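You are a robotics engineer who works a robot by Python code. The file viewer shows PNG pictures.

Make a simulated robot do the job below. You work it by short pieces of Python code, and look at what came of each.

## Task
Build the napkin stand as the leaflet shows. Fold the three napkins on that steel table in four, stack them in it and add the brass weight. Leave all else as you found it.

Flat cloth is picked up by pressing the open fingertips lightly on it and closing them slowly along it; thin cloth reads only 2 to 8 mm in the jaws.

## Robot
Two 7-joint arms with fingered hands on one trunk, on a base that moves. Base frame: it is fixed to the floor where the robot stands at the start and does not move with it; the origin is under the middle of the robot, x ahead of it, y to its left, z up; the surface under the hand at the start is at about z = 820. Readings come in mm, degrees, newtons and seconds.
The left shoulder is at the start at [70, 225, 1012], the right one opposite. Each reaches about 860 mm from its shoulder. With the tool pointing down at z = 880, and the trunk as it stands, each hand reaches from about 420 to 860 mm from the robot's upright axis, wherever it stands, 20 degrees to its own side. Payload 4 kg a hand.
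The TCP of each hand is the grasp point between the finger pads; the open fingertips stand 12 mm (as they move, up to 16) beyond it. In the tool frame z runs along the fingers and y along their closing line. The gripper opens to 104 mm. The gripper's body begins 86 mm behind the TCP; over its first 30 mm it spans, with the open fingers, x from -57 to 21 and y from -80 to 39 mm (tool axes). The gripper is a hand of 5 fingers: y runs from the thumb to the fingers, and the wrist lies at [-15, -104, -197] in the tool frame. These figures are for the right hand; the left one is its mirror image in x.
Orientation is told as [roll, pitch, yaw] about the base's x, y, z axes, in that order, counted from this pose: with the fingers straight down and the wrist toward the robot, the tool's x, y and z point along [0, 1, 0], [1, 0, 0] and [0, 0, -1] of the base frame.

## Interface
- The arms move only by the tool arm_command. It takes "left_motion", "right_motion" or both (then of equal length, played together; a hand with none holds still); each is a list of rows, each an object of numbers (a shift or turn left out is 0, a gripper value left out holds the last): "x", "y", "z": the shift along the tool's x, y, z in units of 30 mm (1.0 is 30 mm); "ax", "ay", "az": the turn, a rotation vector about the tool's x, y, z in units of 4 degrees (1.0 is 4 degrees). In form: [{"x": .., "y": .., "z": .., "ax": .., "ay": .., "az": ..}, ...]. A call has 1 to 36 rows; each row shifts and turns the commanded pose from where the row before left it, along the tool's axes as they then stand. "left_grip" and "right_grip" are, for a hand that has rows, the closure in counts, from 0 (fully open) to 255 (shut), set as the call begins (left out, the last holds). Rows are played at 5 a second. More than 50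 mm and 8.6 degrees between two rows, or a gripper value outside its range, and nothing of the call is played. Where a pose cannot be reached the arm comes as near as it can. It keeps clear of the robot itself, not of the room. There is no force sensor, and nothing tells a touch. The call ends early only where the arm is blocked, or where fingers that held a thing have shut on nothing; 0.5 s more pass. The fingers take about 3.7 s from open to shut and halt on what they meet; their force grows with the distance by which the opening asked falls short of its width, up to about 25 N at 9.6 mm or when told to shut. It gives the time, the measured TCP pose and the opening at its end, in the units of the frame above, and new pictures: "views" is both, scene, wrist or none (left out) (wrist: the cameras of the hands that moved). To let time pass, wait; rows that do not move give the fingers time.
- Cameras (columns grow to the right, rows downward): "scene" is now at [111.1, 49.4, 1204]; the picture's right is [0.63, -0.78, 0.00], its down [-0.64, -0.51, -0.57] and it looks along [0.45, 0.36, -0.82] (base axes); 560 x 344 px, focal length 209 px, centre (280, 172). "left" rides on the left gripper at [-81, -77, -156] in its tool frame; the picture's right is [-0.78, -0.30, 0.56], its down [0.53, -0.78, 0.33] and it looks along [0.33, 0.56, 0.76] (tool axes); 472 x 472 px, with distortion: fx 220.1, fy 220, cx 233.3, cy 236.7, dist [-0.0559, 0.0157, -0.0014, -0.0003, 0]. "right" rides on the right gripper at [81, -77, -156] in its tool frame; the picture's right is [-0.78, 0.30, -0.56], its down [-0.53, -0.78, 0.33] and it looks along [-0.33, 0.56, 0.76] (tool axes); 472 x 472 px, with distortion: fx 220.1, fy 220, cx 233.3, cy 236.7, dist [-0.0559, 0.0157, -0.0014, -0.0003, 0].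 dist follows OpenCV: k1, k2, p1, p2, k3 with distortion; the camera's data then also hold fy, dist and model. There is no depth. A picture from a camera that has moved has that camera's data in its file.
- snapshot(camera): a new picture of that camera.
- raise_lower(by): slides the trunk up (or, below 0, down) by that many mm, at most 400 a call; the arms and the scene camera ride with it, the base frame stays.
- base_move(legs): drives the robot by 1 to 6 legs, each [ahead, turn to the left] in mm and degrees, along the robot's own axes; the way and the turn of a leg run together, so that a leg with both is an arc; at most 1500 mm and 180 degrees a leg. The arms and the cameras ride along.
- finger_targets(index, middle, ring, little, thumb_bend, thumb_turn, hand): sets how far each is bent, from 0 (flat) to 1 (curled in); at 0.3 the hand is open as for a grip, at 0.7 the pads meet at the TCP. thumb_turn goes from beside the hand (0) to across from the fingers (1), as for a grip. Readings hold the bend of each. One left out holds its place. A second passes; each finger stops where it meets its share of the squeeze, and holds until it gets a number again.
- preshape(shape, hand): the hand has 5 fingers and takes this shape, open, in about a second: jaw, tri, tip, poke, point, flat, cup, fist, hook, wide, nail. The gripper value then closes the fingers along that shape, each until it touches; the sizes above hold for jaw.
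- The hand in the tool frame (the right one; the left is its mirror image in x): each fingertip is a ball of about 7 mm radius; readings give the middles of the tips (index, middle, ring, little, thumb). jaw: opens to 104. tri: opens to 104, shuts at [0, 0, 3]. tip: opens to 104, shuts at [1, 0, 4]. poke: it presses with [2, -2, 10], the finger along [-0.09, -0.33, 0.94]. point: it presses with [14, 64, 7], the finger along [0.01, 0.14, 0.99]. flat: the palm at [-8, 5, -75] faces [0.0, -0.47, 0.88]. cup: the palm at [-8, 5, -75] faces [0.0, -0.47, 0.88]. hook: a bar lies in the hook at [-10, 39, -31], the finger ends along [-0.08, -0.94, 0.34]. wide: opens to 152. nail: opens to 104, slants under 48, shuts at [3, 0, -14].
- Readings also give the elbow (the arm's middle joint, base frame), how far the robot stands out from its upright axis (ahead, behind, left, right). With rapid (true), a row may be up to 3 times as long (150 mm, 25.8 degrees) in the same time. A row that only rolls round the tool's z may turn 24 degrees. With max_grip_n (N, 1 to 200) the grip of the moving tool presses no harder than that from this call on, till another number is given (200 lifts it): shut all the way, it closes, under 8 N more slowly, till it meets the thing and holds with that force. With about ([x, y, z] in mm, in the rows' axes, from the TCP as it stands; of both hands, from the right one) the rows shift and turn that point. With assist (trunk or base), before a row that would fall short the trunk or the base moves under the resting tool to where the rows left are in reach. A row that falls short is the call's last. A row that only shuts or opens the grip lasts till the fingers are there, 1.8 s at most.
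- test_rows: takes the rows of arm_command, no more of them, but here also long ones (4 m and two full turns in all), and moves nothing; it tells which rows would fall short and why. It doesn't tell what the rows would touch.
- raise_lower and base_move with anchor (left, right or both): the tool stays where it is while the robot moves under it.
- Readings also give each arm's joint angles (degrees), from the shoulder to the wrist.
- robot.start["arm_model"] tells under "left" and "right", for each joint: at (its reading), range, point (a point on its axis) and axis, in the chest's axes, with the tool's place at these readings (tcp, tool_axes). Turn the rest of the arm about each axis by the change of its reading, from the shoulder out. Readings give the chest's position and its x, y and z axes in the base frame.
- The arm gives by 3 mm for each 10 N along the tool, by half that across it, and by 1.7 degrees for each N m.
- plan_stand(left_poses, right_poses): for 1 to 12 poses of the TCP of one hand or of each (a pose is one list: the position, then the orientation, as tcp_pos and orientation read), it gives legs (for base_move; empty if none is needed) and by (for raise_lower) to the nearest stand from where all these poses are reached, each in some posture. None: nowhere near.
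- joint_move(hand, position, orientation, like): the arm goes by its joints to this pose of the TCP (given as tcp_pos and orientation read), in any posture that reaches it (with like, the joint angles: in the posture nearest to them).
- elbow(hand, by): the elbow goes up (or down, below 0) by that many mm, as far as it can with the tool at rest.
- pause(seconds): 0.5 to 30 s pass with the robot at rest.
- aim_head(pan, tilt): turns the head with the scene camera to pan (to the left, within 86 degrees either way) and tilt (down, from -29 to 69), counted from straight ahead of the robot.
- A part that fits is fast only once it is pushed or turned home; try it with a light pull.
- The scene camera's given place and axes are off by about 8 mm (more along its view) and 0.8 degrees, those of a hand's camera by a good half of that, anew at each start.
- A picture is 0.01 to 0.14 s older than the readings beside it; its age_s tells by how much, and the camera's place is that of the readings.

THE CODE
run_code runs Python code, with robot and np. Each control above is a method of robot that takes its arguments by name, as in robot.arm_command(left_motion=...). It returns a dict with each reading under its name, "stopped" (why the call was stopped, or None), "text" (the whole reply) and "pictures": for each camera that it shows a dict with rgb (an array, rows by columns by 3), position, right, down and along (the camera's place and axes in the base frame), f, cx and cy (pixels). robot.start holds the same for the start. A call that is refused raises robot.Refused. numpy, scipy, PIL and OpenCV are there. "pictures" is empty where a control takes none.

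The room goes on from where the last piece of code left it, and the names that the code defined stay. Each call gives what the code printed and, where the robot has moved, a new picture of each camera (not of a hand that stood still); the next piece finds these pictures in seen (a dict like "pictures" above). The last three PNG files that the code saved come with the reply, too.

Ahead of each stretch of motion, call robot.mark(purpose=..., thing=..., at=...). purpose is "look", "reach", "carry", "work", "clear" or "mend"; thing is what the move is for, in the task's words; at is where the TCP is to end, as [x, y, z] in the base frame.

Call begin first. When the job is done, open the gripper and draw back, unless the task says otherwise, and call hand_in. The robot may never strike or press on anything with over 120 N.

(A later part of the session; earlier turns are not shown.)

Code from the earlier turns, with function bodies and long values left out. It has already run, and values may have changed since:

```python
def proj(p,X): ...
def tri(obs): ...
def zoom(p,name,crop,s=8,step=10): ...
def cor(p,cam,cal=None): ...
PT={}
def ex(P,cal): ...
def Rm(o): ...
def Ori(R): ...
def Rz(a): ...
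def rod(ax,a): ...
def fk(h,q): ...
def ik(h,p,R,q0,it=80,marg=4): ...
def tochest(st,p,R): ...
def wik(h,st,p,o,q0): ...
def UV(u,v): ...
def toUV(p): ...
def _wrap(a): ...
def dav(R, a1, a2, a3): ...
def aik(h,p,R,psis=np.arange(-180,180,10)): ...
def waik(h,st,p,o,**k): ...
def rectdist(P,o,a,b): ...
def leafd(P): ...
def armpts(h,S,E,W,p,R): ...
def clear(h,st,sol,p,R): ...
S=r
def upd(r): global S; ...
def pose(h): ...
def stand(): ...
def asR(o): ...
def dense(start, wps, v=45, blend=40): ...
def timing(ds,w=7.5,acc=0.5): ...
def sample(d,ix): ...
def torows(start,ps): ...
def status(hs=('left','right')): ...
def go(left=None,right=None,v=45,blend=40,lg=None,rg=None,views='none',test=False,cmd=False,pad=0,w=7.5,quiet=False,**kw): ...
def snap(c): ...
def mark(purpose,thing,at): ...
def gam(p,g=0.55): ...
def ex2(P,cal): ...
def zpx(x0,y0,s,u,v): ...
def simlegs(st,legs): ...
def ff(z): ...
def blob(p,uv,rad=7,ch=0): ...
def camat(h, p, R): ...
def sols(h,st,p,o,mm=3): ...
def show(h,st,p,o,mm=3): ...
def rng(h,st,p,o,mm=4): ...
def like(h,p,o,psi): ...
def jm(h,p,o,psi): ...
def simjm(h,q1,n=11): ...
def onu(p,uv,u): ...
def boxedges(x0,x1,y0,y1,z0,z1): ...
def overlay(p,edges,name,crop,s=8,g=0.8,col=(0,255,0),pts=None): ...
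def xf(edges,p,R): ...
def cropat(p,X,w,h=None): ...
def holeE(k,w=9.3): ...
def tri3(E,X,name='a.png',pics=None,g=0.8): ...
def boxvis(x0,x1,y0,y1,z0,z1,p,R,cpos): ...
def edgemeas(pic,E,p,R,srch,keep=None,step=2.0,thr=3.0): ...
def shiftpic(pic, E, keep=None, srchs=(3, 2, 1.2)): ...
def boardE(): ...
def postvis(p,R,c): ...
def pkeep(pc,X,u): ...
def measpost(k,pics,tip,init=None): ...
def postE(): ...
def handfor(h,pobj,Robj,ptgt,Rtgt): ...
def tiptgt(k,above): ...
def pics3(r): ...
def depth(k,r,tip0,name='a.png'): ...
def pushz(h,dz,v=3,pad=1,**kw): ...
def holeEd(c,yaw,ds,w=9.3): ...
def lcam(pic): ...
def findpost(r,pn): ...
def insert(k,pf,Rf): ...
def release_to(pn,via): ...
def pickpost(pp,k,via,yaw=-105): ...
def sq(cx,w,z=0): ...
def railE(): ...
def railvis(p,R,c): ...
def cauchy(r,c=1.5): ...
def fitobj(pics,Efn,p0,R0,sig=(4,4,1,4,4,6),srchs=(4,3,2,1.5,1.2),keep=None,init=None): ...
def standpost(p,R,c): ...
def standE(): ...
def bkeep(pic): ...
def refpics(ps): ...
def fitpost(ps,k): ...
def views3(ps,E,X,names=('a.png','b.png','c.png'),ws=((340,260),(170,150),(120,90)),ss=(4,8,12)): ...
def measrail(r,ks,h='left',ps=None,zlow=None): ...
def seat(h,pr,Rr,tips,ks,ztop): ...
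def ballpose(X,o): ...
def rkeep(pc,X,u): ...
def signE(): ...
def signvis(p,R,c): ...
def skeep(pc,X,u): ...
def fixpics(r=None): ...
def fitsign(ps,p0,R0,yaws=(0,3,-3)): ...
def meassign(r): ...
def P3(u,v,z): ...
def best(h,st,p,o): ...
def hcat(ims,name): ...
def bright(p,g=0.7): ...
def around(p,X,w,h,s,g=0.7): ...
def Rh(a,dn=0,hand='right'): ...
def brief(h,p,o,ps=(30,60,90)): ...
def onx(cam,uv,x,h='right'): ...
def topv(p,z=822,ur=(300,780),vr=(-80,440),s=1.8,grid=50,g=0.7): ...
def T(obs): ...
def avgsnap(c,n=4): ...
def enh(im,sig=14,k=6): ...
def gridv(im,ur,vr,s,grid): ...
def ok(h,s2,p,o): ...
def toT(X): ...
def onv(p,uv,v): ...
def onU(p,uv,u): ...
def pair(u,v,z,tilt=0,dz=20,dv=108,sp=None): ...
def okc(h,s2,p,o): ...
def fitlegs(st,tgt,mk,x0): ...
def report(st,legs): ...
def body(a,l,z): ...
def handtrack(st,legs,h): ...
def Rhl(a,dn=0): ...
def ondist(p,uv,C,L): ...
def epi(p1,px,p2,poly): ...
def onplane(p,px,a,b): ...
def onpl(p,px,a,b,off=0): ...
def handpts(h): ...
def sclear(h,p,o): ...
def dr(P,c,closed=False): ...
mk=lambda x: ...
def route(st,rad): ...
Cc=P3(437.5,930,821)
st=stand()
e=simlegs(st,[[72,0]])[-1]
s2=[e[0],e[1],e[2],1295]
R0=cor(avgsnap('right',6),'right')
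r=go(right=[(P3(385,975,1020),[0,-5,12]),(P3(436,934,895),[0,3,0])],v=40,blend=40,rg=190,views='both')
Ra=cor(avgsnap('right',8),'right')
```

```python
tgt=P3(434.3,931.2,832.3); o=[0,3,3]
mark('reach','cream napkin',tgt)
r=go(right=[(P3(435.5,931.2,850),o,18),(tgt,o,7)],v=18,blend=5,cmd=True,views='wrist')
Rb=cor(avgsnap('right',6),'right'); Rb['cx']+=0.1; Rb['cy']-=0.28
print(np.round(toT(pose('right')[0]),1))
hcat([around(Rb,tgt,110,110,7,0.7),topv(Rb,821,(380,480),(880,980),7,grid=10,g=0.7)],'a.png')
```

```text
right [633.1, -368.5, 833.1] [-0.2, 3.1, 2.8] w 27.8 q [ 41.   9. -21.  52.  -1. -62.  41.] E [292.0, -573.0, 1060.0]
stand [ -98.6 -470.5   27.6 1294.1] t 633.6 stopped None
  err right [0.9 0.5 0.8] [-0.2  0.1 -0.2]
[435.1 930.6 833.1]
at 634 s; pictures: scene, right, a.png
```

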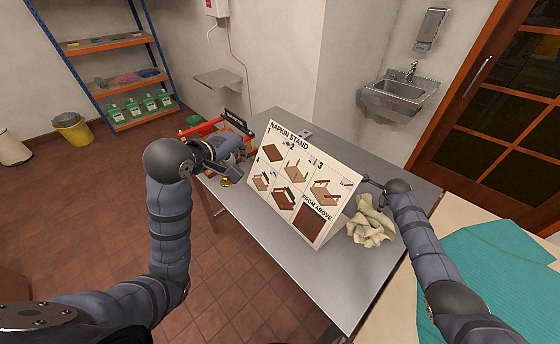

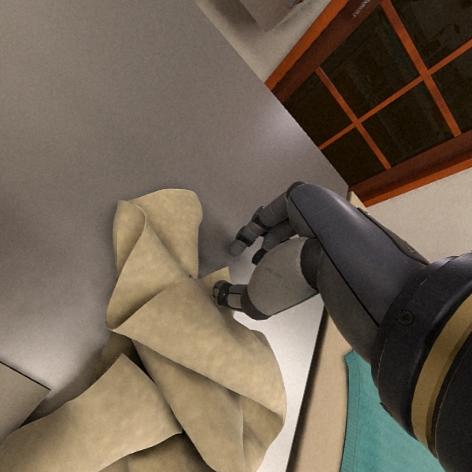

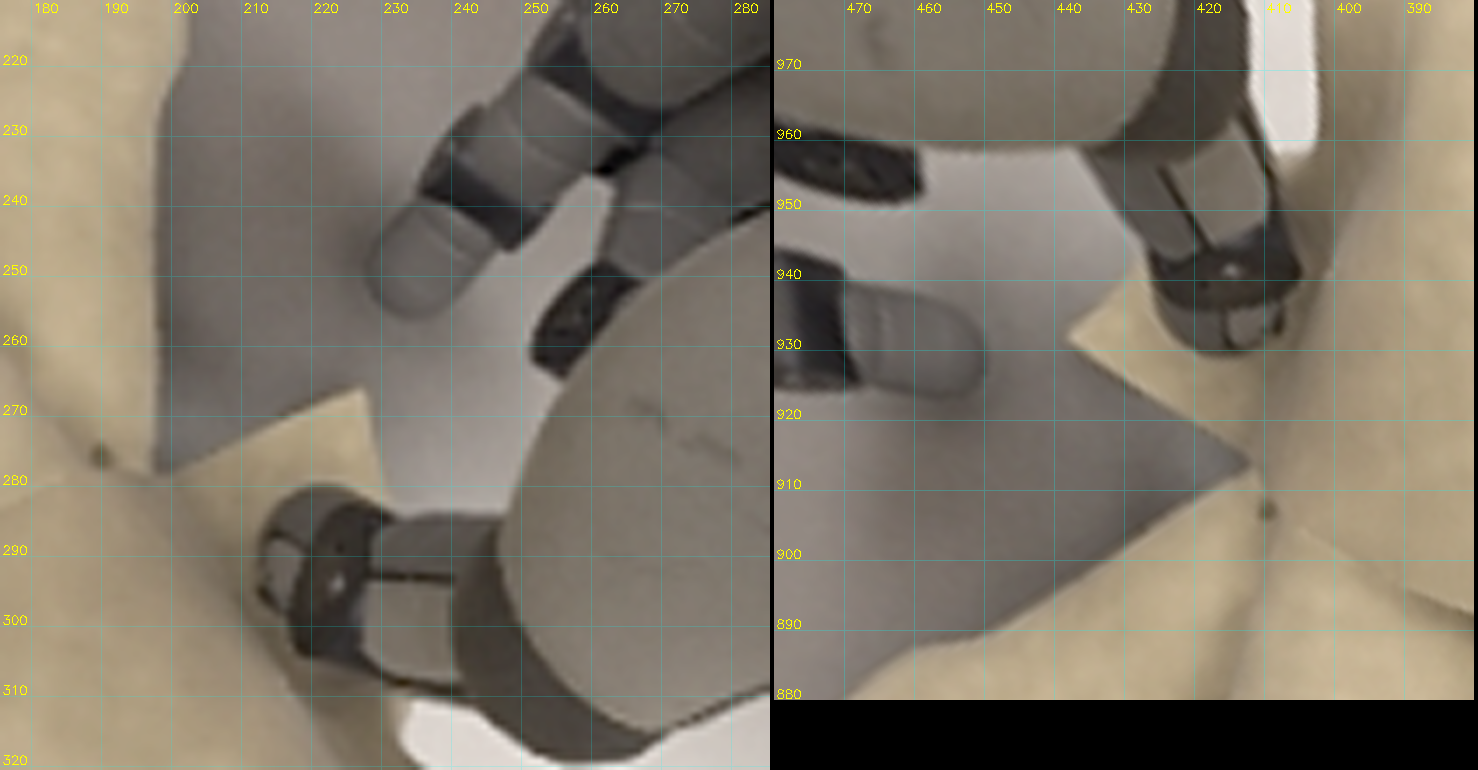

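```python
mark('work','cream napkin',tgt)
r=upd(robot.arm_command(right_motion=[{'x':0}]*6,right_grip=255,max_grip_n=7.5,views='wrist')); status(('right',))
R1=cor(r['pictures']['right'],'right')
mark('carry','cream napkin',P3(440,960,1400))
r=go(right=[(P3(435,933,850),[0,2,3],8),(P3(432,942,900),[0,0,3],16)],v=16,blend=5,cmd=True,views='both')
R2=cor(r['pictures']['right'],'right')
hcat([zoom(bright(R1,0.7),None,(170,220,280,330),7,10),zoom(bright(R2,0.7),None,(130,220,290,380),5,10)],'a.png')
```

```text
right [631.8, -368.0, 832.9] [-0.2, 3.1, 2.8] w 0.0 q [ 41.   9. -21.  52.  -1. -62.  41.] E [291.0, -573.0, 1060.0]
stand [ -99.1 -470.5   27.6 1294.1] t 637.4 stopped None
right [629.2, -379.2, 899.3] [-0.2, 0.0, 2.7] w 0.0 q [ 38.  13. -20.  68.  -1. -73.  40.] E [289.0, -595.0, 1052.0]
stand [ -98.5 -470.3   27.6 1294.1] t 639.3 stopped None
  err right [ 0.1  0.4 -0.7] [-0.2 -0.  -0.3]
at 640 s; pictures: scene, right, a.png
```

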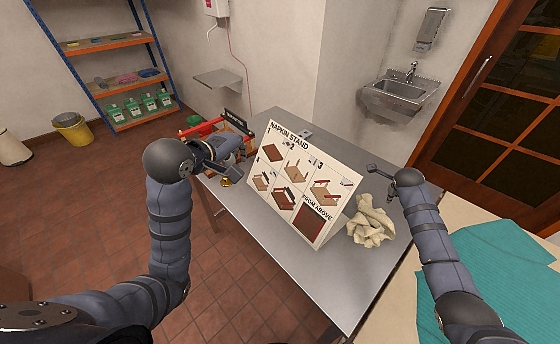

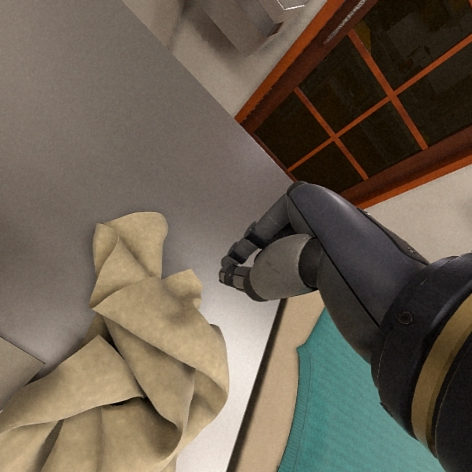

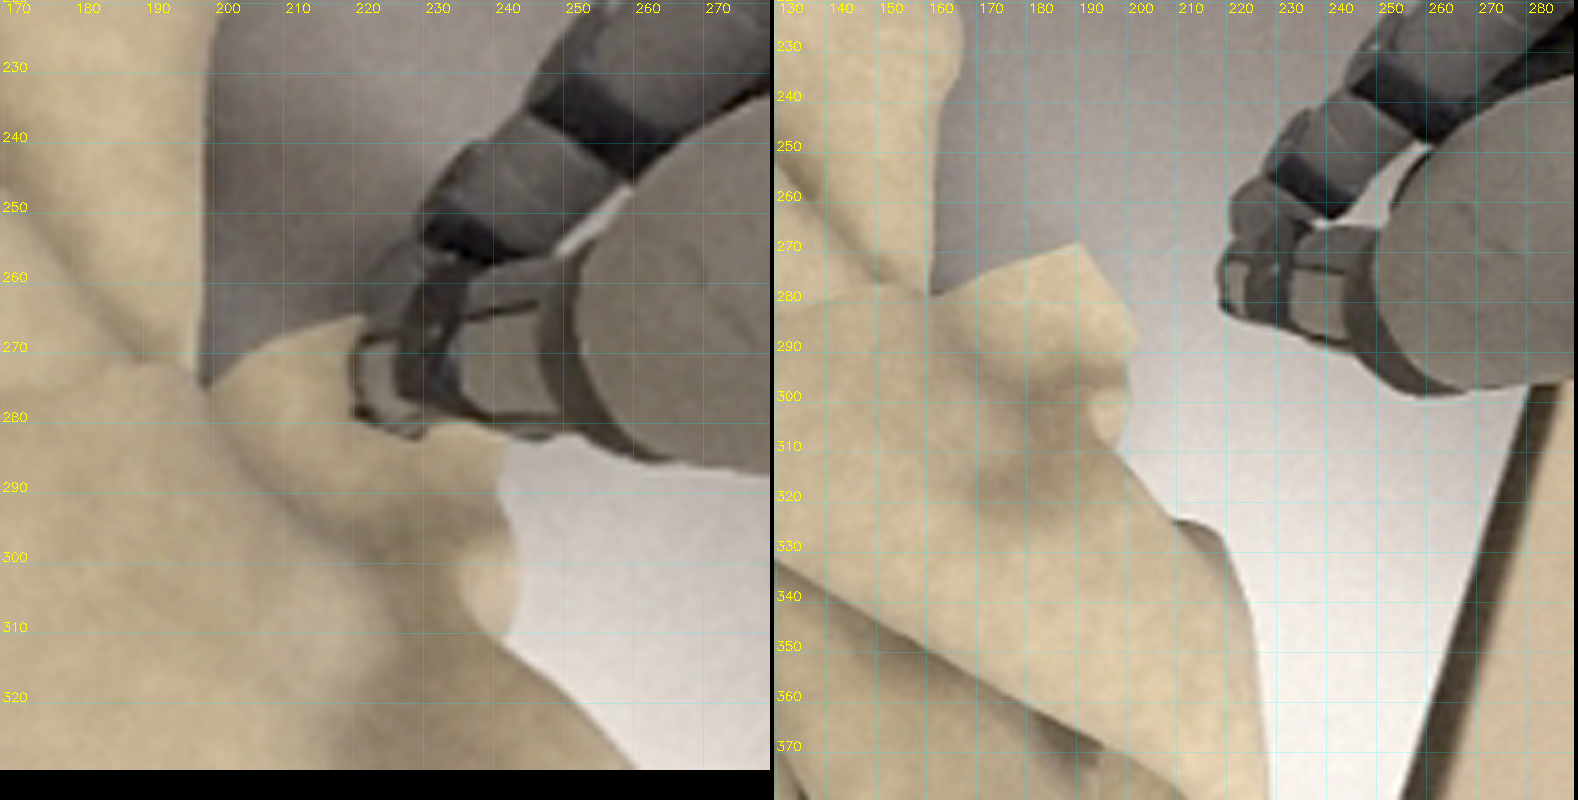

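```python
Ra=cor(avgsnap('right',8),'right'); Ra['cx']+=0.1; Ra['cy']-=0.28
Ha=cor(avgsnap('scene',6),'scene'); Ha['cx']-=0.07; Ha['cy']-=0.6
hcat([topv(Ra,821,(370,470),(880,990),7,grid=10,g=0.8),topv(R1,821,(370,470),(880,990),7,grid=10,g=0.8)],'a.png')
print(S['right_fingertips'])
hcat([around(Ha,Cc,50,50,14,0.9)],'b.png')
```

```text
[[2.6, 5.3, 3.5], [-8.7, -4.1, -50.0], [-24.9, -7.5, -59.5], [-37.3, -7.6, -63.2], [-0.6, -6.1, 4.0]]
at 640 s; pictures: a.png, b.png
```

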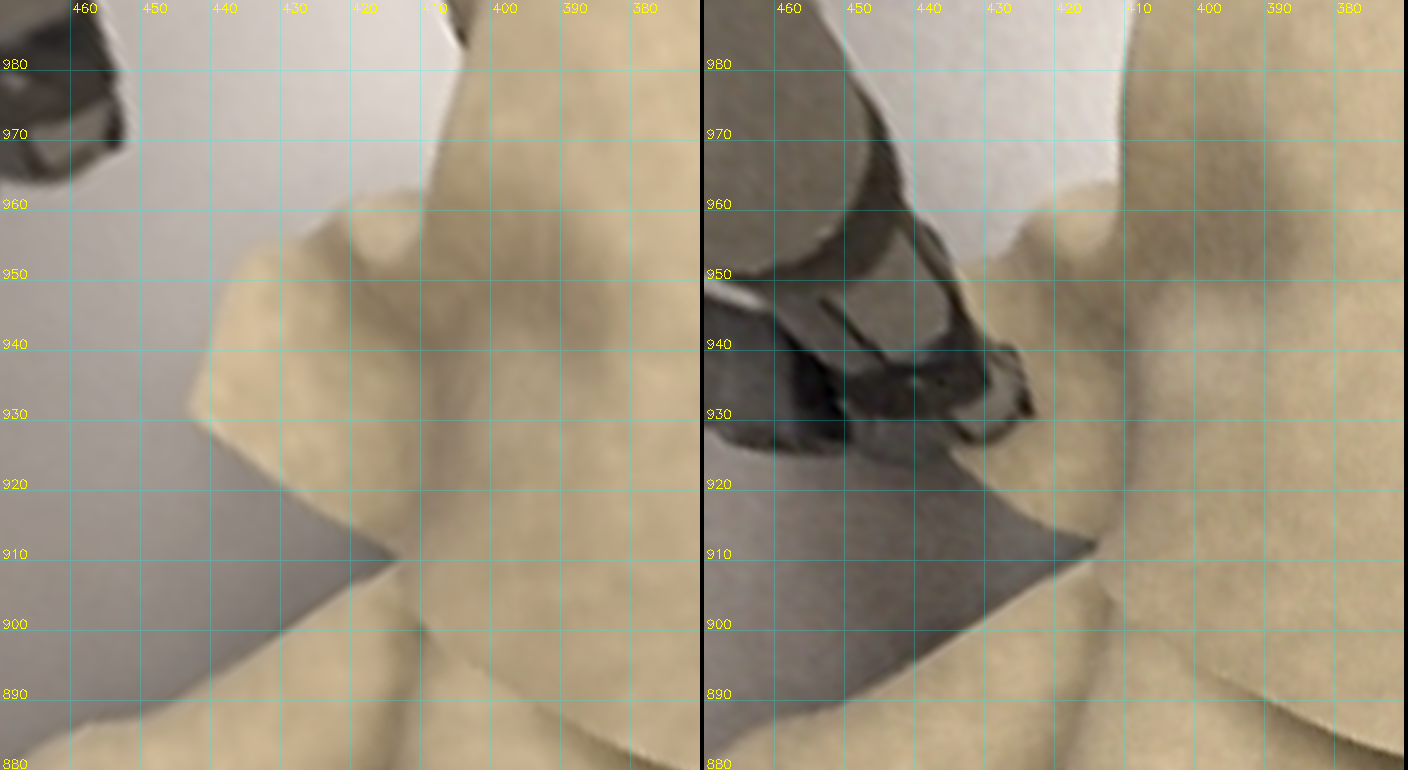

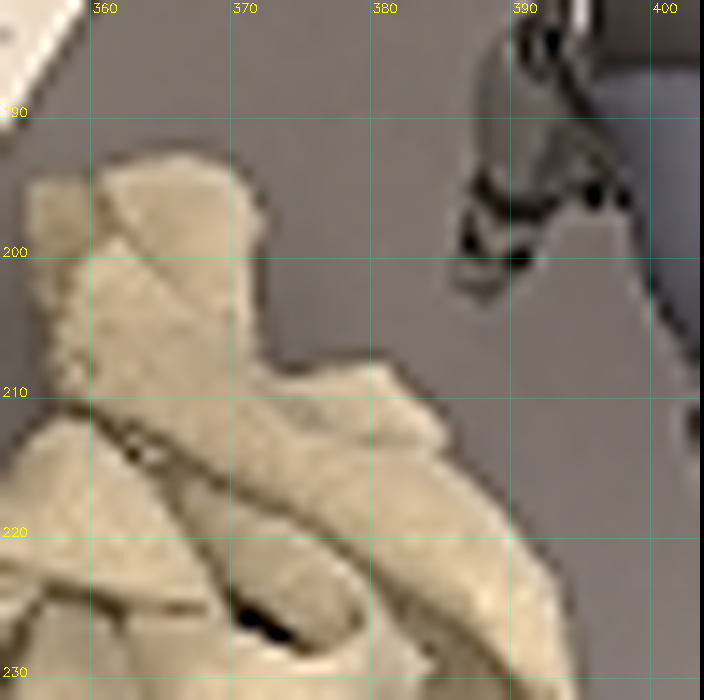

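```python
T([(Ra,(190,268.2)),(Ha,(380.8,207.4))]); T([(Ra,(202.3,286)),(Ha,(385.5,212.5))])
print(proj(Ha,P3(437.8,930.6,820)))
hcat([zoom(bright(Ra,0.8),None,(145,250,225,330),10,10),enh(zoom(bright(Ra,0.8),None,(145,250,225,330),10,1000),60,6)],'a.png')
```

```text
u,v,z [445.5 932.1] 816.0 [[0.32, -0.03], [-0.1, 0.01]]
u,v,z [437.4 956.6] 814.4 [[0.16, -0.03], [-0.05, 0.01]]
[[379.77 207.71]]
at 640 s; pictures: a.png
```

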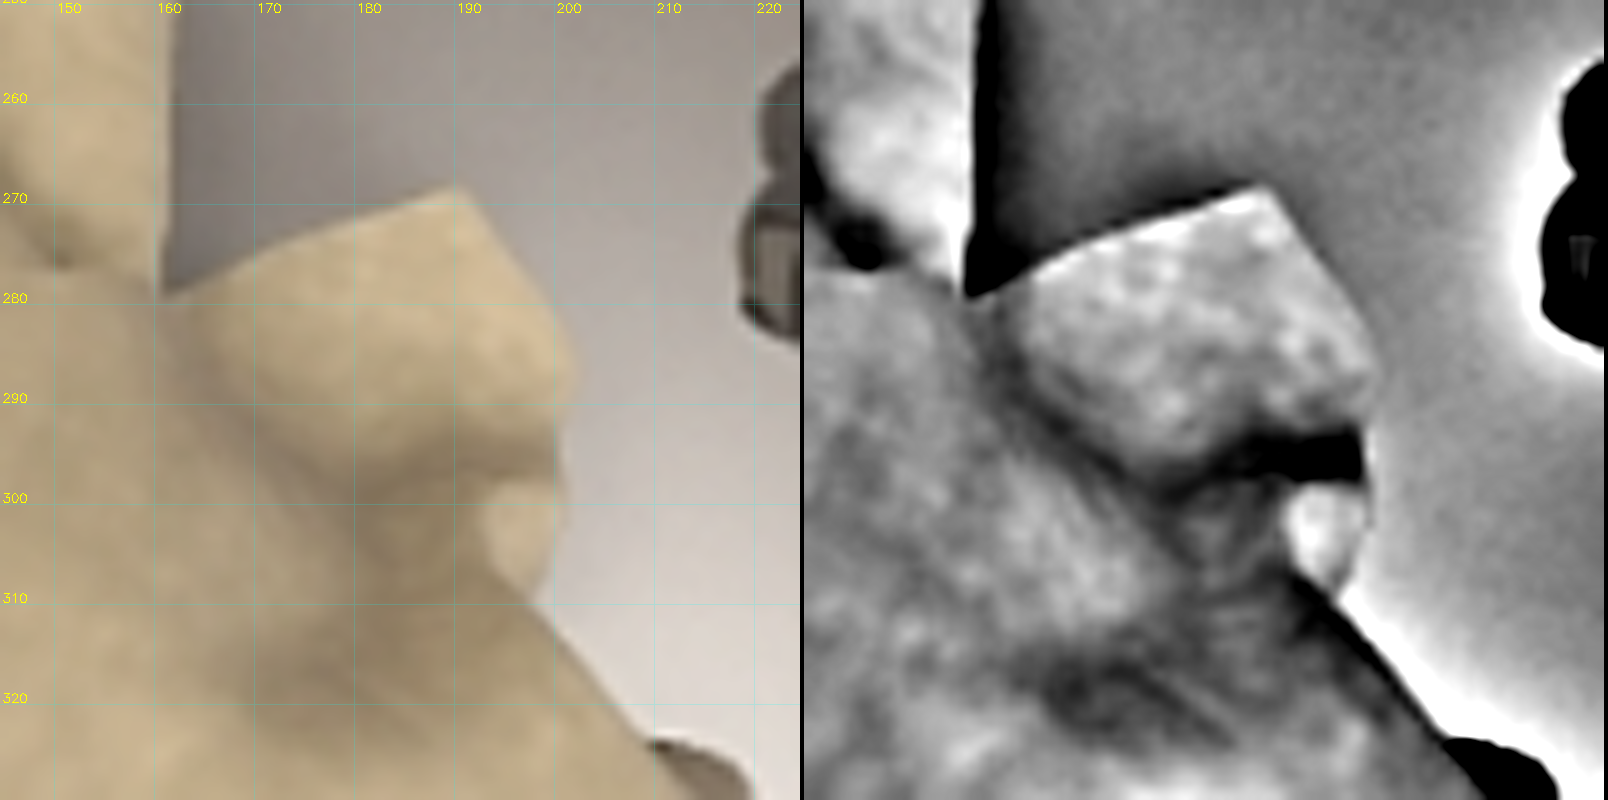

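```python
tgt=P3(432.3,933.6,831.3); o=[0,0,8]
mark('mend','cream napkin',tgt)
r=go(right=[(P3(433,934,856),o,9),(tgt,o,7)],v=9,blend=5,cmd=True,rg=184,views='wrist')
R0=cor(r['pictures']['right'],'right'); print(np.round(toT(pose('right')[0]),1))
r=upd(robot.arm_command(right_motion=[{'x':0}]*6,right_grip=255,max_grip_n=7.5,views='wrist')); status(('right',))
R1=cor(avgsnap('right',6),'right'); print(S['right_fingertips'])
hcat([zoom(bright(R0,0.7),None,(175,225,275,325),8,10),zoom(bright(R1,0.7),None,(175,225,275,325),8,10)],'a.png')
```

```text
right [630.4, -371.0, 832.3] [-0.2, -0.2, 8.1] w 31.1 q [ 38.  11. -22.  56.   0. -59.  37.] E [283.0, -589.0, 1048.0]
stand [ -99.3 -470.5   27.6 1294.1] t 642.5 stopped None
  err right [0.4 0.3 1. ] [-0.2 -0.2  0.1]
[432.6 933.3 832.3]
right [630.3, -370.7, 832.8] [-0.1, -0.1, 8.2] w 0.0 q [ 38.  11. -22.  57.   0. -59.  36.] E [283.0, -589.0, 1048.0]
stand [ -99.2 -470.5   27.6 1294.1] t 646.5 stopped None
[[3.7, 3.9, 3.7], [-9.0, -2.9, -59.2], [-24.7, -4.7, -65.0], [-36.5, -5.2, -71.5], [-1.5, -5.5, 3.6]]
at 646 s; pictures: scene, right, a.png
```

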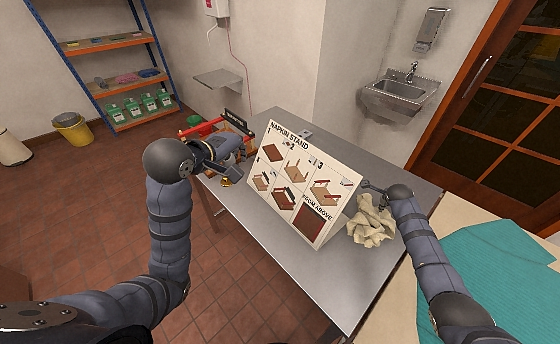

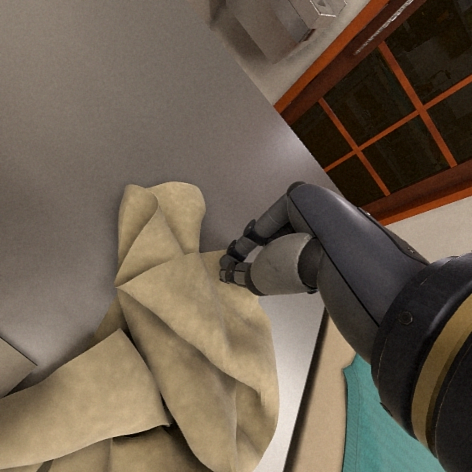

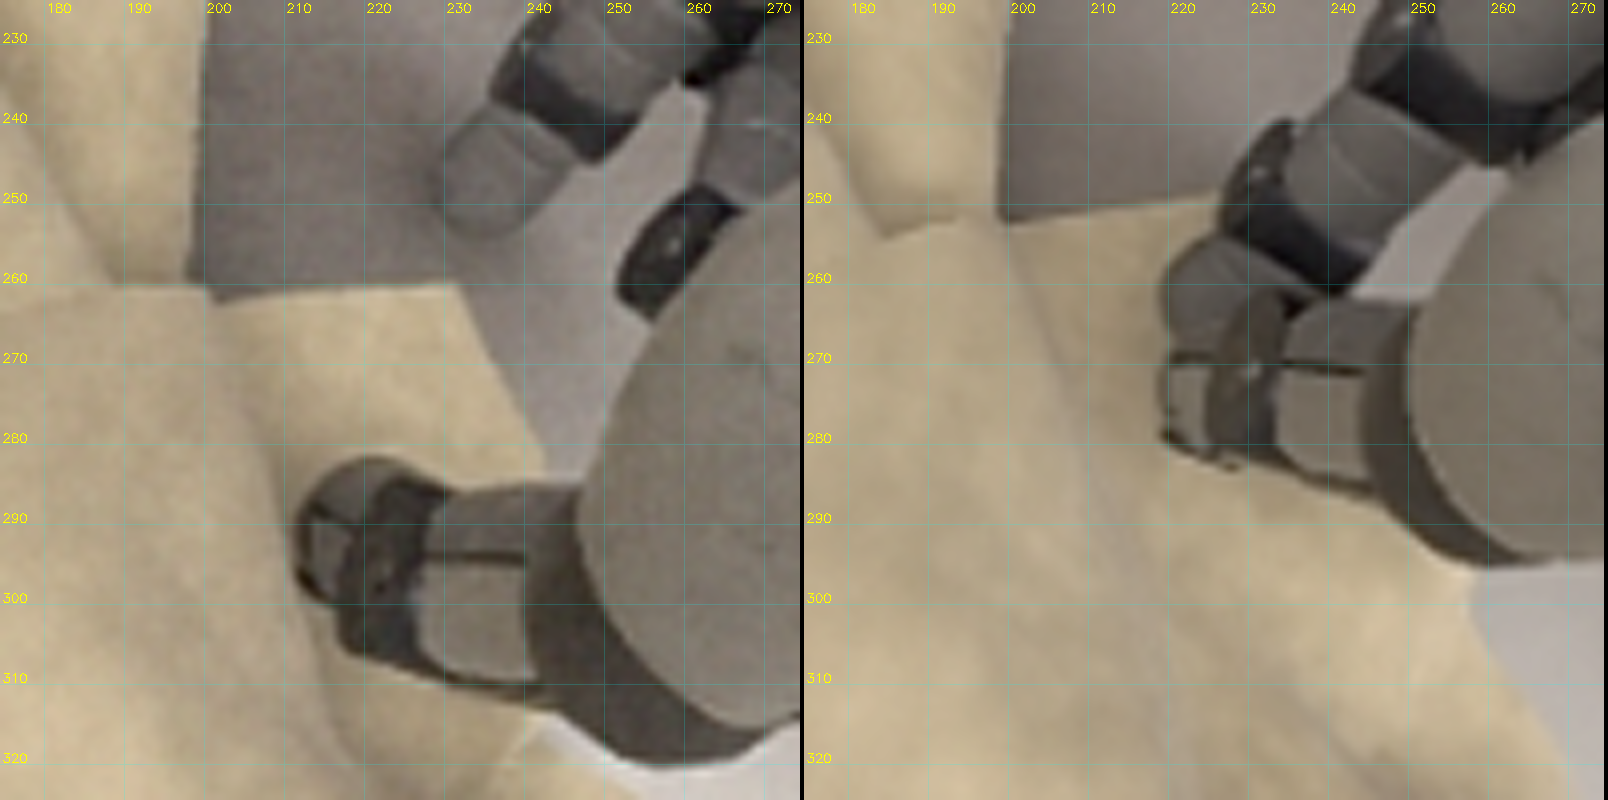

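```python
r=go(right=[(P3(440,932,857),[0,2,8],9)],v=9,cmd=True,views='wrist')
Ra=cor(avgsnap('right',8),'right'); Ra['cx']+=0.1; Ra['cy']-=0.28
hcat([zoom(bright(Ra,0.7),None,(155,215,275,335),7,10),topv(Ra,821,(380,490),(880,990),7,grid=10,g=0.8)],'a.png')
```

```text
right [638.2, -370.1, 856.1] [-0.1, 2.0, 8.2] w 0.0 q [ 41.  11. -21.  56.   3. -63.  34.] E [294.0, -584.0, 1059.0]
stand [ -98.5 -470.5   27.6 1294.1] t 647.7 stopped None
  err right [ 0.4  0.2 -0.9] [-0.1 -0.   0.2]
at 648 s; pictures: scene, right, a.png
```

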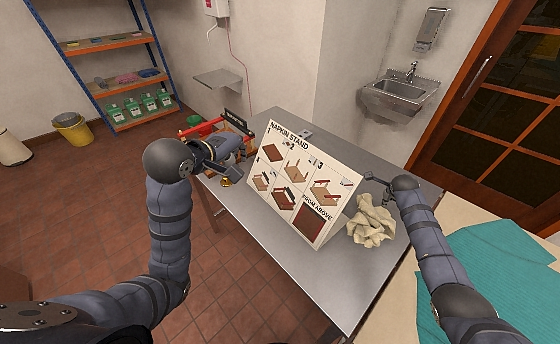

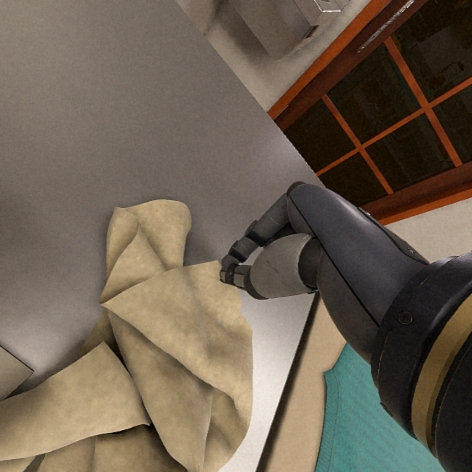

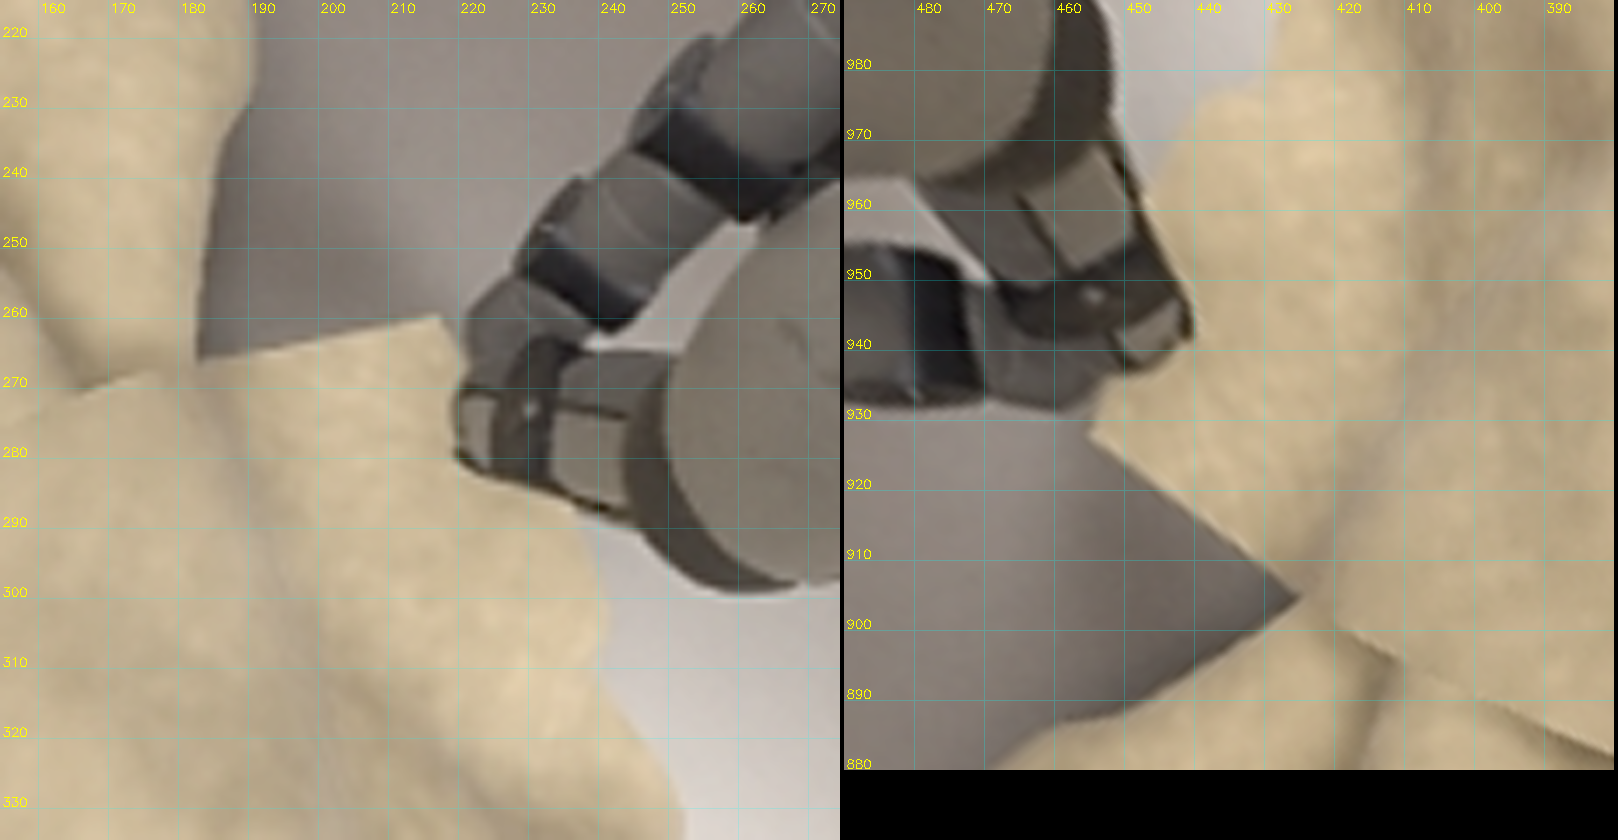

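```python
tgt=P3(440,947,831.6); o=[0,0,68]
print(okc('right',stand(),tgt,o))
mark('mend','cream napkin',tgt)
r=go(right=[(P3(440,947,858),o),(P3(440,947,845),o,8),(tgt,o,6)],v=9,blend=3,cmd=True,rg=188,views='wrist',w=8.2)
R0=cor(avgsnap('right',6),'right'); R0['cx']+=0.1; R0['cy']-=0.28; print(np.round(toT(pose('right')[0]),1))
hcat([zoom(bright(R0,0.7),None,(175,225,275,325),8,10),topv(R0,821,(390,490),(890,1000),7,grid=10,g=0.8)],'a.png')
```

```text
623:-20..120/131
right [636.8, -384.1, 832.5] [-0.1, 0.0, 68.0] w 28.4 q [ 49.  17. -21.  34.  57. -56. -56.] E [332.0, -602.0, 1099.0]
stand [ -99.2 -470.6   27.6 1294.1] t 650.9 stopped None
  err right [0.2 1.1 0.9] [-0.  -0.1  0. ]
[440.1 945.9 832.5]
at 651 s; pictures: scene, right, a.png
```

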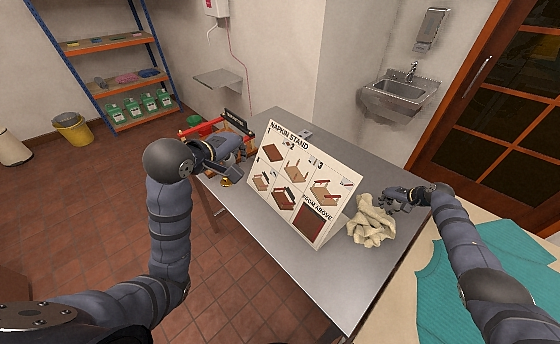

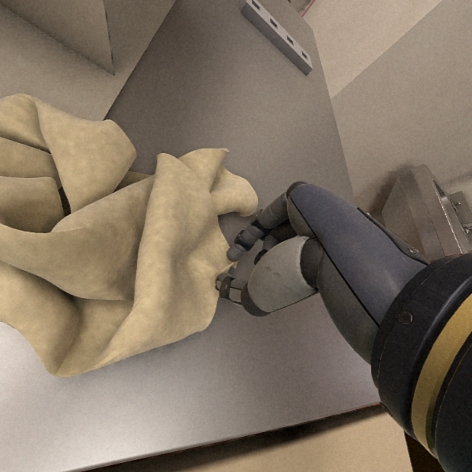

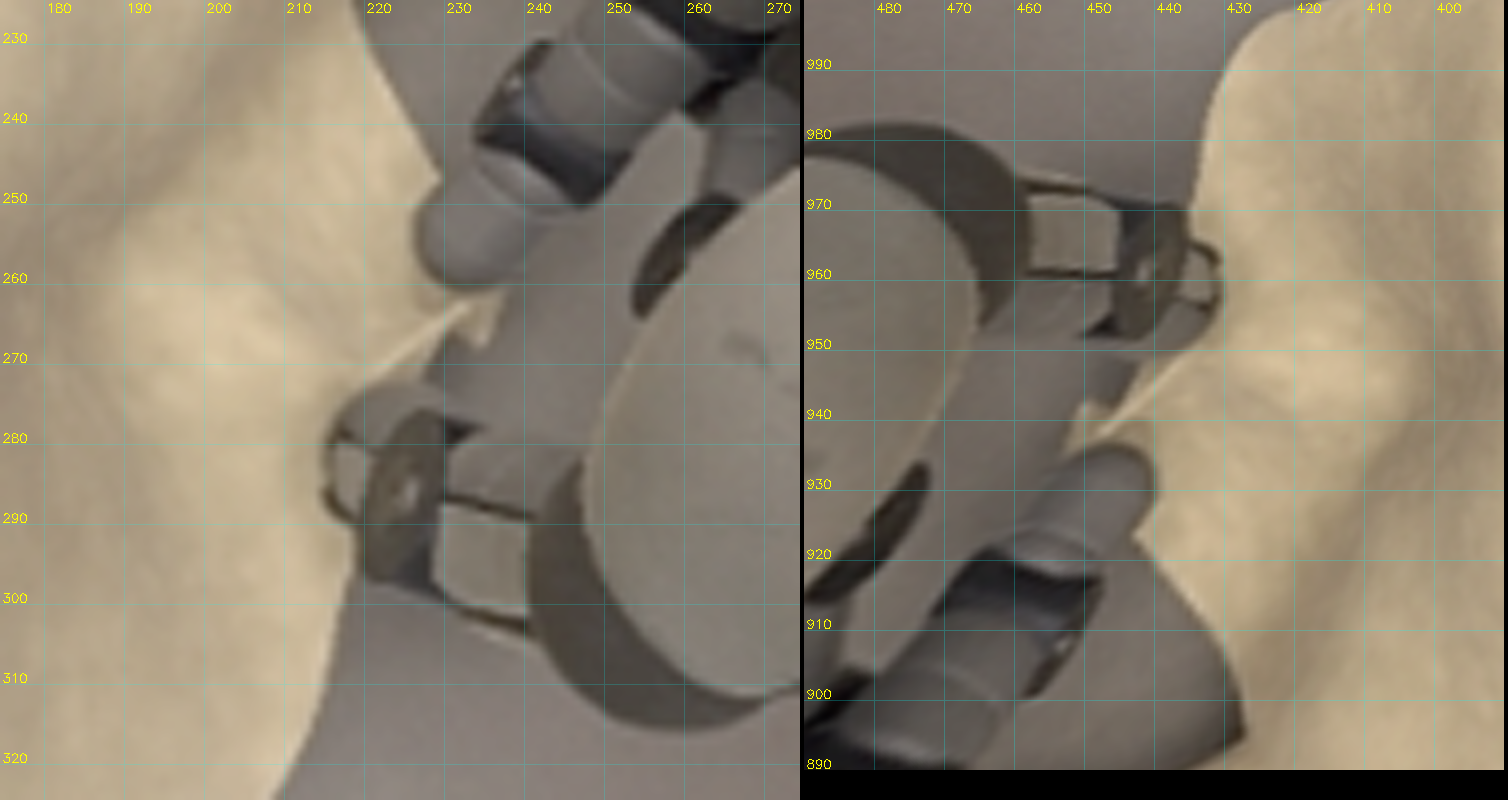

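```python
print(S['right_fingertips'],S['right_gripper_width'],S['right_bend'])
Rs=cor(r['pictures']['right'],'right'); R0=cor(avgsnap('right',12),'right')
p_,R_=pose('right')
for f in (S['right_fingertips'][0],S['right_fingertips'][4]): print(proj(R0,p_+R_@np.array(f)))
hcat([zoom(bright(Rs,0.7),None,(195,235,265,305),12,10),zoom(bright(R0,0.7),None,(195,235,265,305),12,10)],'a.png')
```

```text
[[0.2, 21.8, 3.4], [-8.9, -4.2, -47.3], [-25.3, -7.3, -56.4], [-35.6, -7.8, -62.9], [-0.1, -22.3, 4.2]] 28.4 [0.59, 0.93, 0.95, 0.96, 0.58, 1.0]
[[237.3  247.03]]
[[221.76 291.  ]]
at 651 s; pictures: a.png
```

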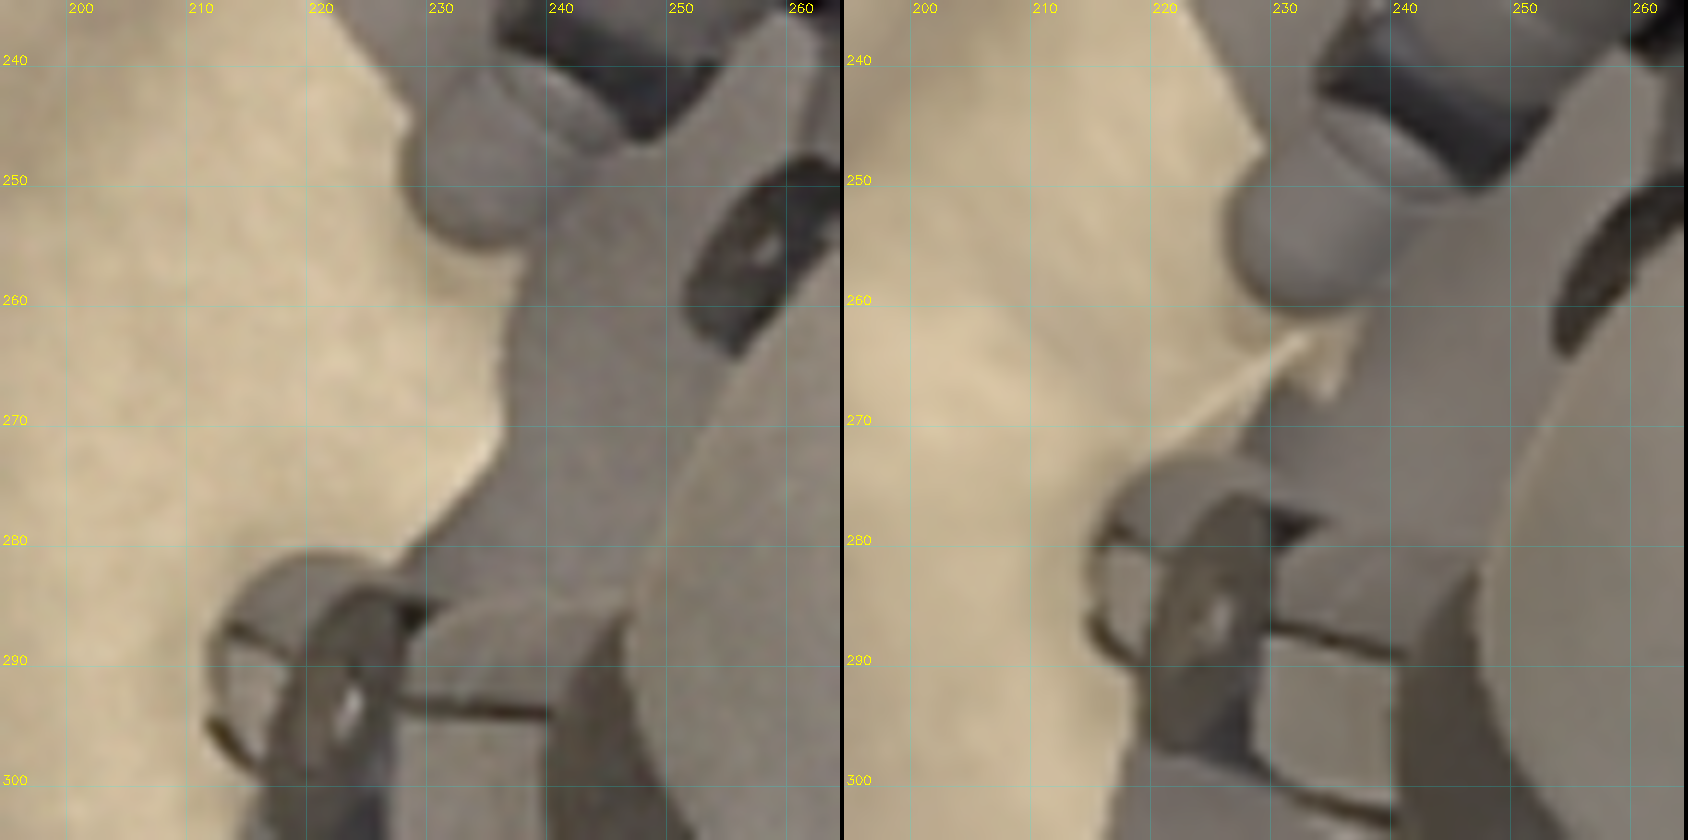

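```python
r=upd(robot.arm_command(right_motion=[{'x':0}]*5,right_grip=255,max_grip_n=7.5,views='wrist')); status(('right',))
R1=cor(r['pictures']['right'],'right')
mark('carry','cream napkin',P3(440,960,1400))
r=go(right=[(P3(440,947,850),[0,0,68],8),(P3(436,950,900),[0,0,60],16)],v=16,blend=5,cmd=True,views='both')
R2=cor(r['pictures']['right'],'right')
hcat([zoom(bright(R1,0.7),None,(180,225,270,315),8,10),zoom(bright(R2,0.7),None,(130,200,290,360),5,10)],'a.png')
```

```text
right [636.7, -384.6, 831.3] [-0.1, 0.1, 68.0] w 10.8 q [ 49.  17. -21.  34.  57. -56. -56.] E [332.0, -603.0, 1099.0]
stand [ -98.8 -470.5   27.6 1294.1] t 652.9 stopped None
right [632.8, -387.7, 898.6] [0.1, 0.0, 59.9] w 4.9 q [ 44.  24. -23.  57.  51. -62. -31.] E [326.0, -643.0, 1088.0]
stand [ -98.6 -470.5   27.6 1294.7] t 654.8 stopped None
  err right [ 0.4  0.2 -1.4] [ 0.1  0.1 -0.1]
at 655 s; pictures: scene, right, a.png
```

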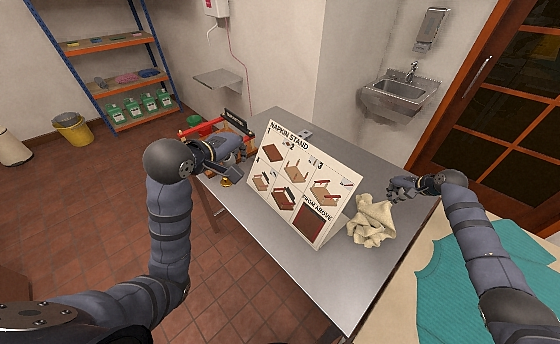

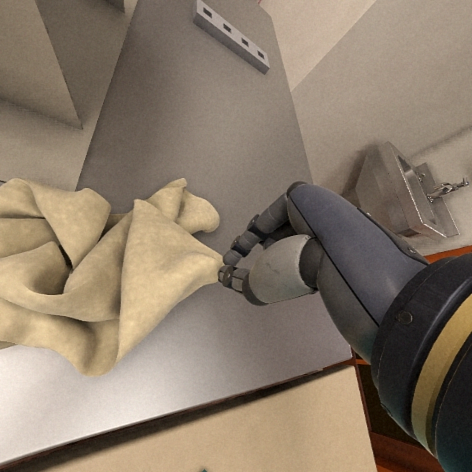

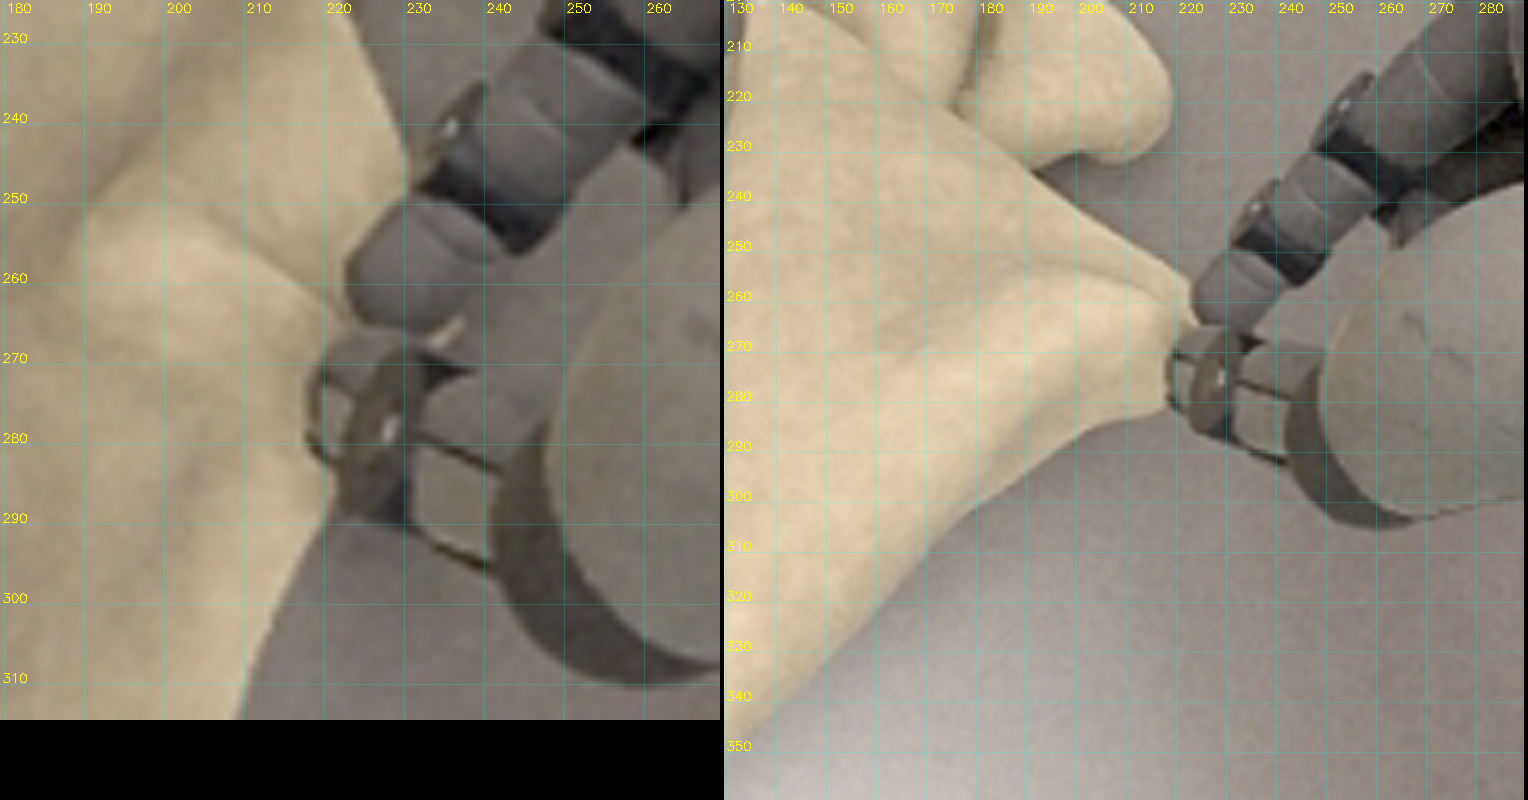

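```python
mark('carry','cream napkin',P3(330,1030,1400))
r=go(right=[(P3(425,975,1060),[0,-8,52]),(P3(400,1010,1270),[0,-22,46]),(P3(330,1030,1400),[0,-30,46])],v=30,blend=50,cmd=True,rg=255,max_grip_n=11,views='both',pad=2)
Lc,Rc,Hc=fixpics()
print(S['stands out'])
hcat([zoom(bright(Hc,0.8),None,(320,0,520,300),3,20),zoom(bright(Rc,0.7),None,(0,150,320,472),2.7,20)],'a.png')
```

```text
right [520.9, -457.9, 1399.2] [-0.2, -30.0, 46.2] w 4.6 q [ 70.  39.  -7. 110.  57. -99.  14.] E [384.0, -705.0, 1225.0]
stand [ -98.3 -470.7   27.6 1294.7] t 659.3 stopped None
  err right [ 0.6  1.2 -0.8] [-0.1 -0.1  0.1]
[580.0, 270.0, 360.0, 510.0]
at 661 s; pictures: scene, right, a.png
```

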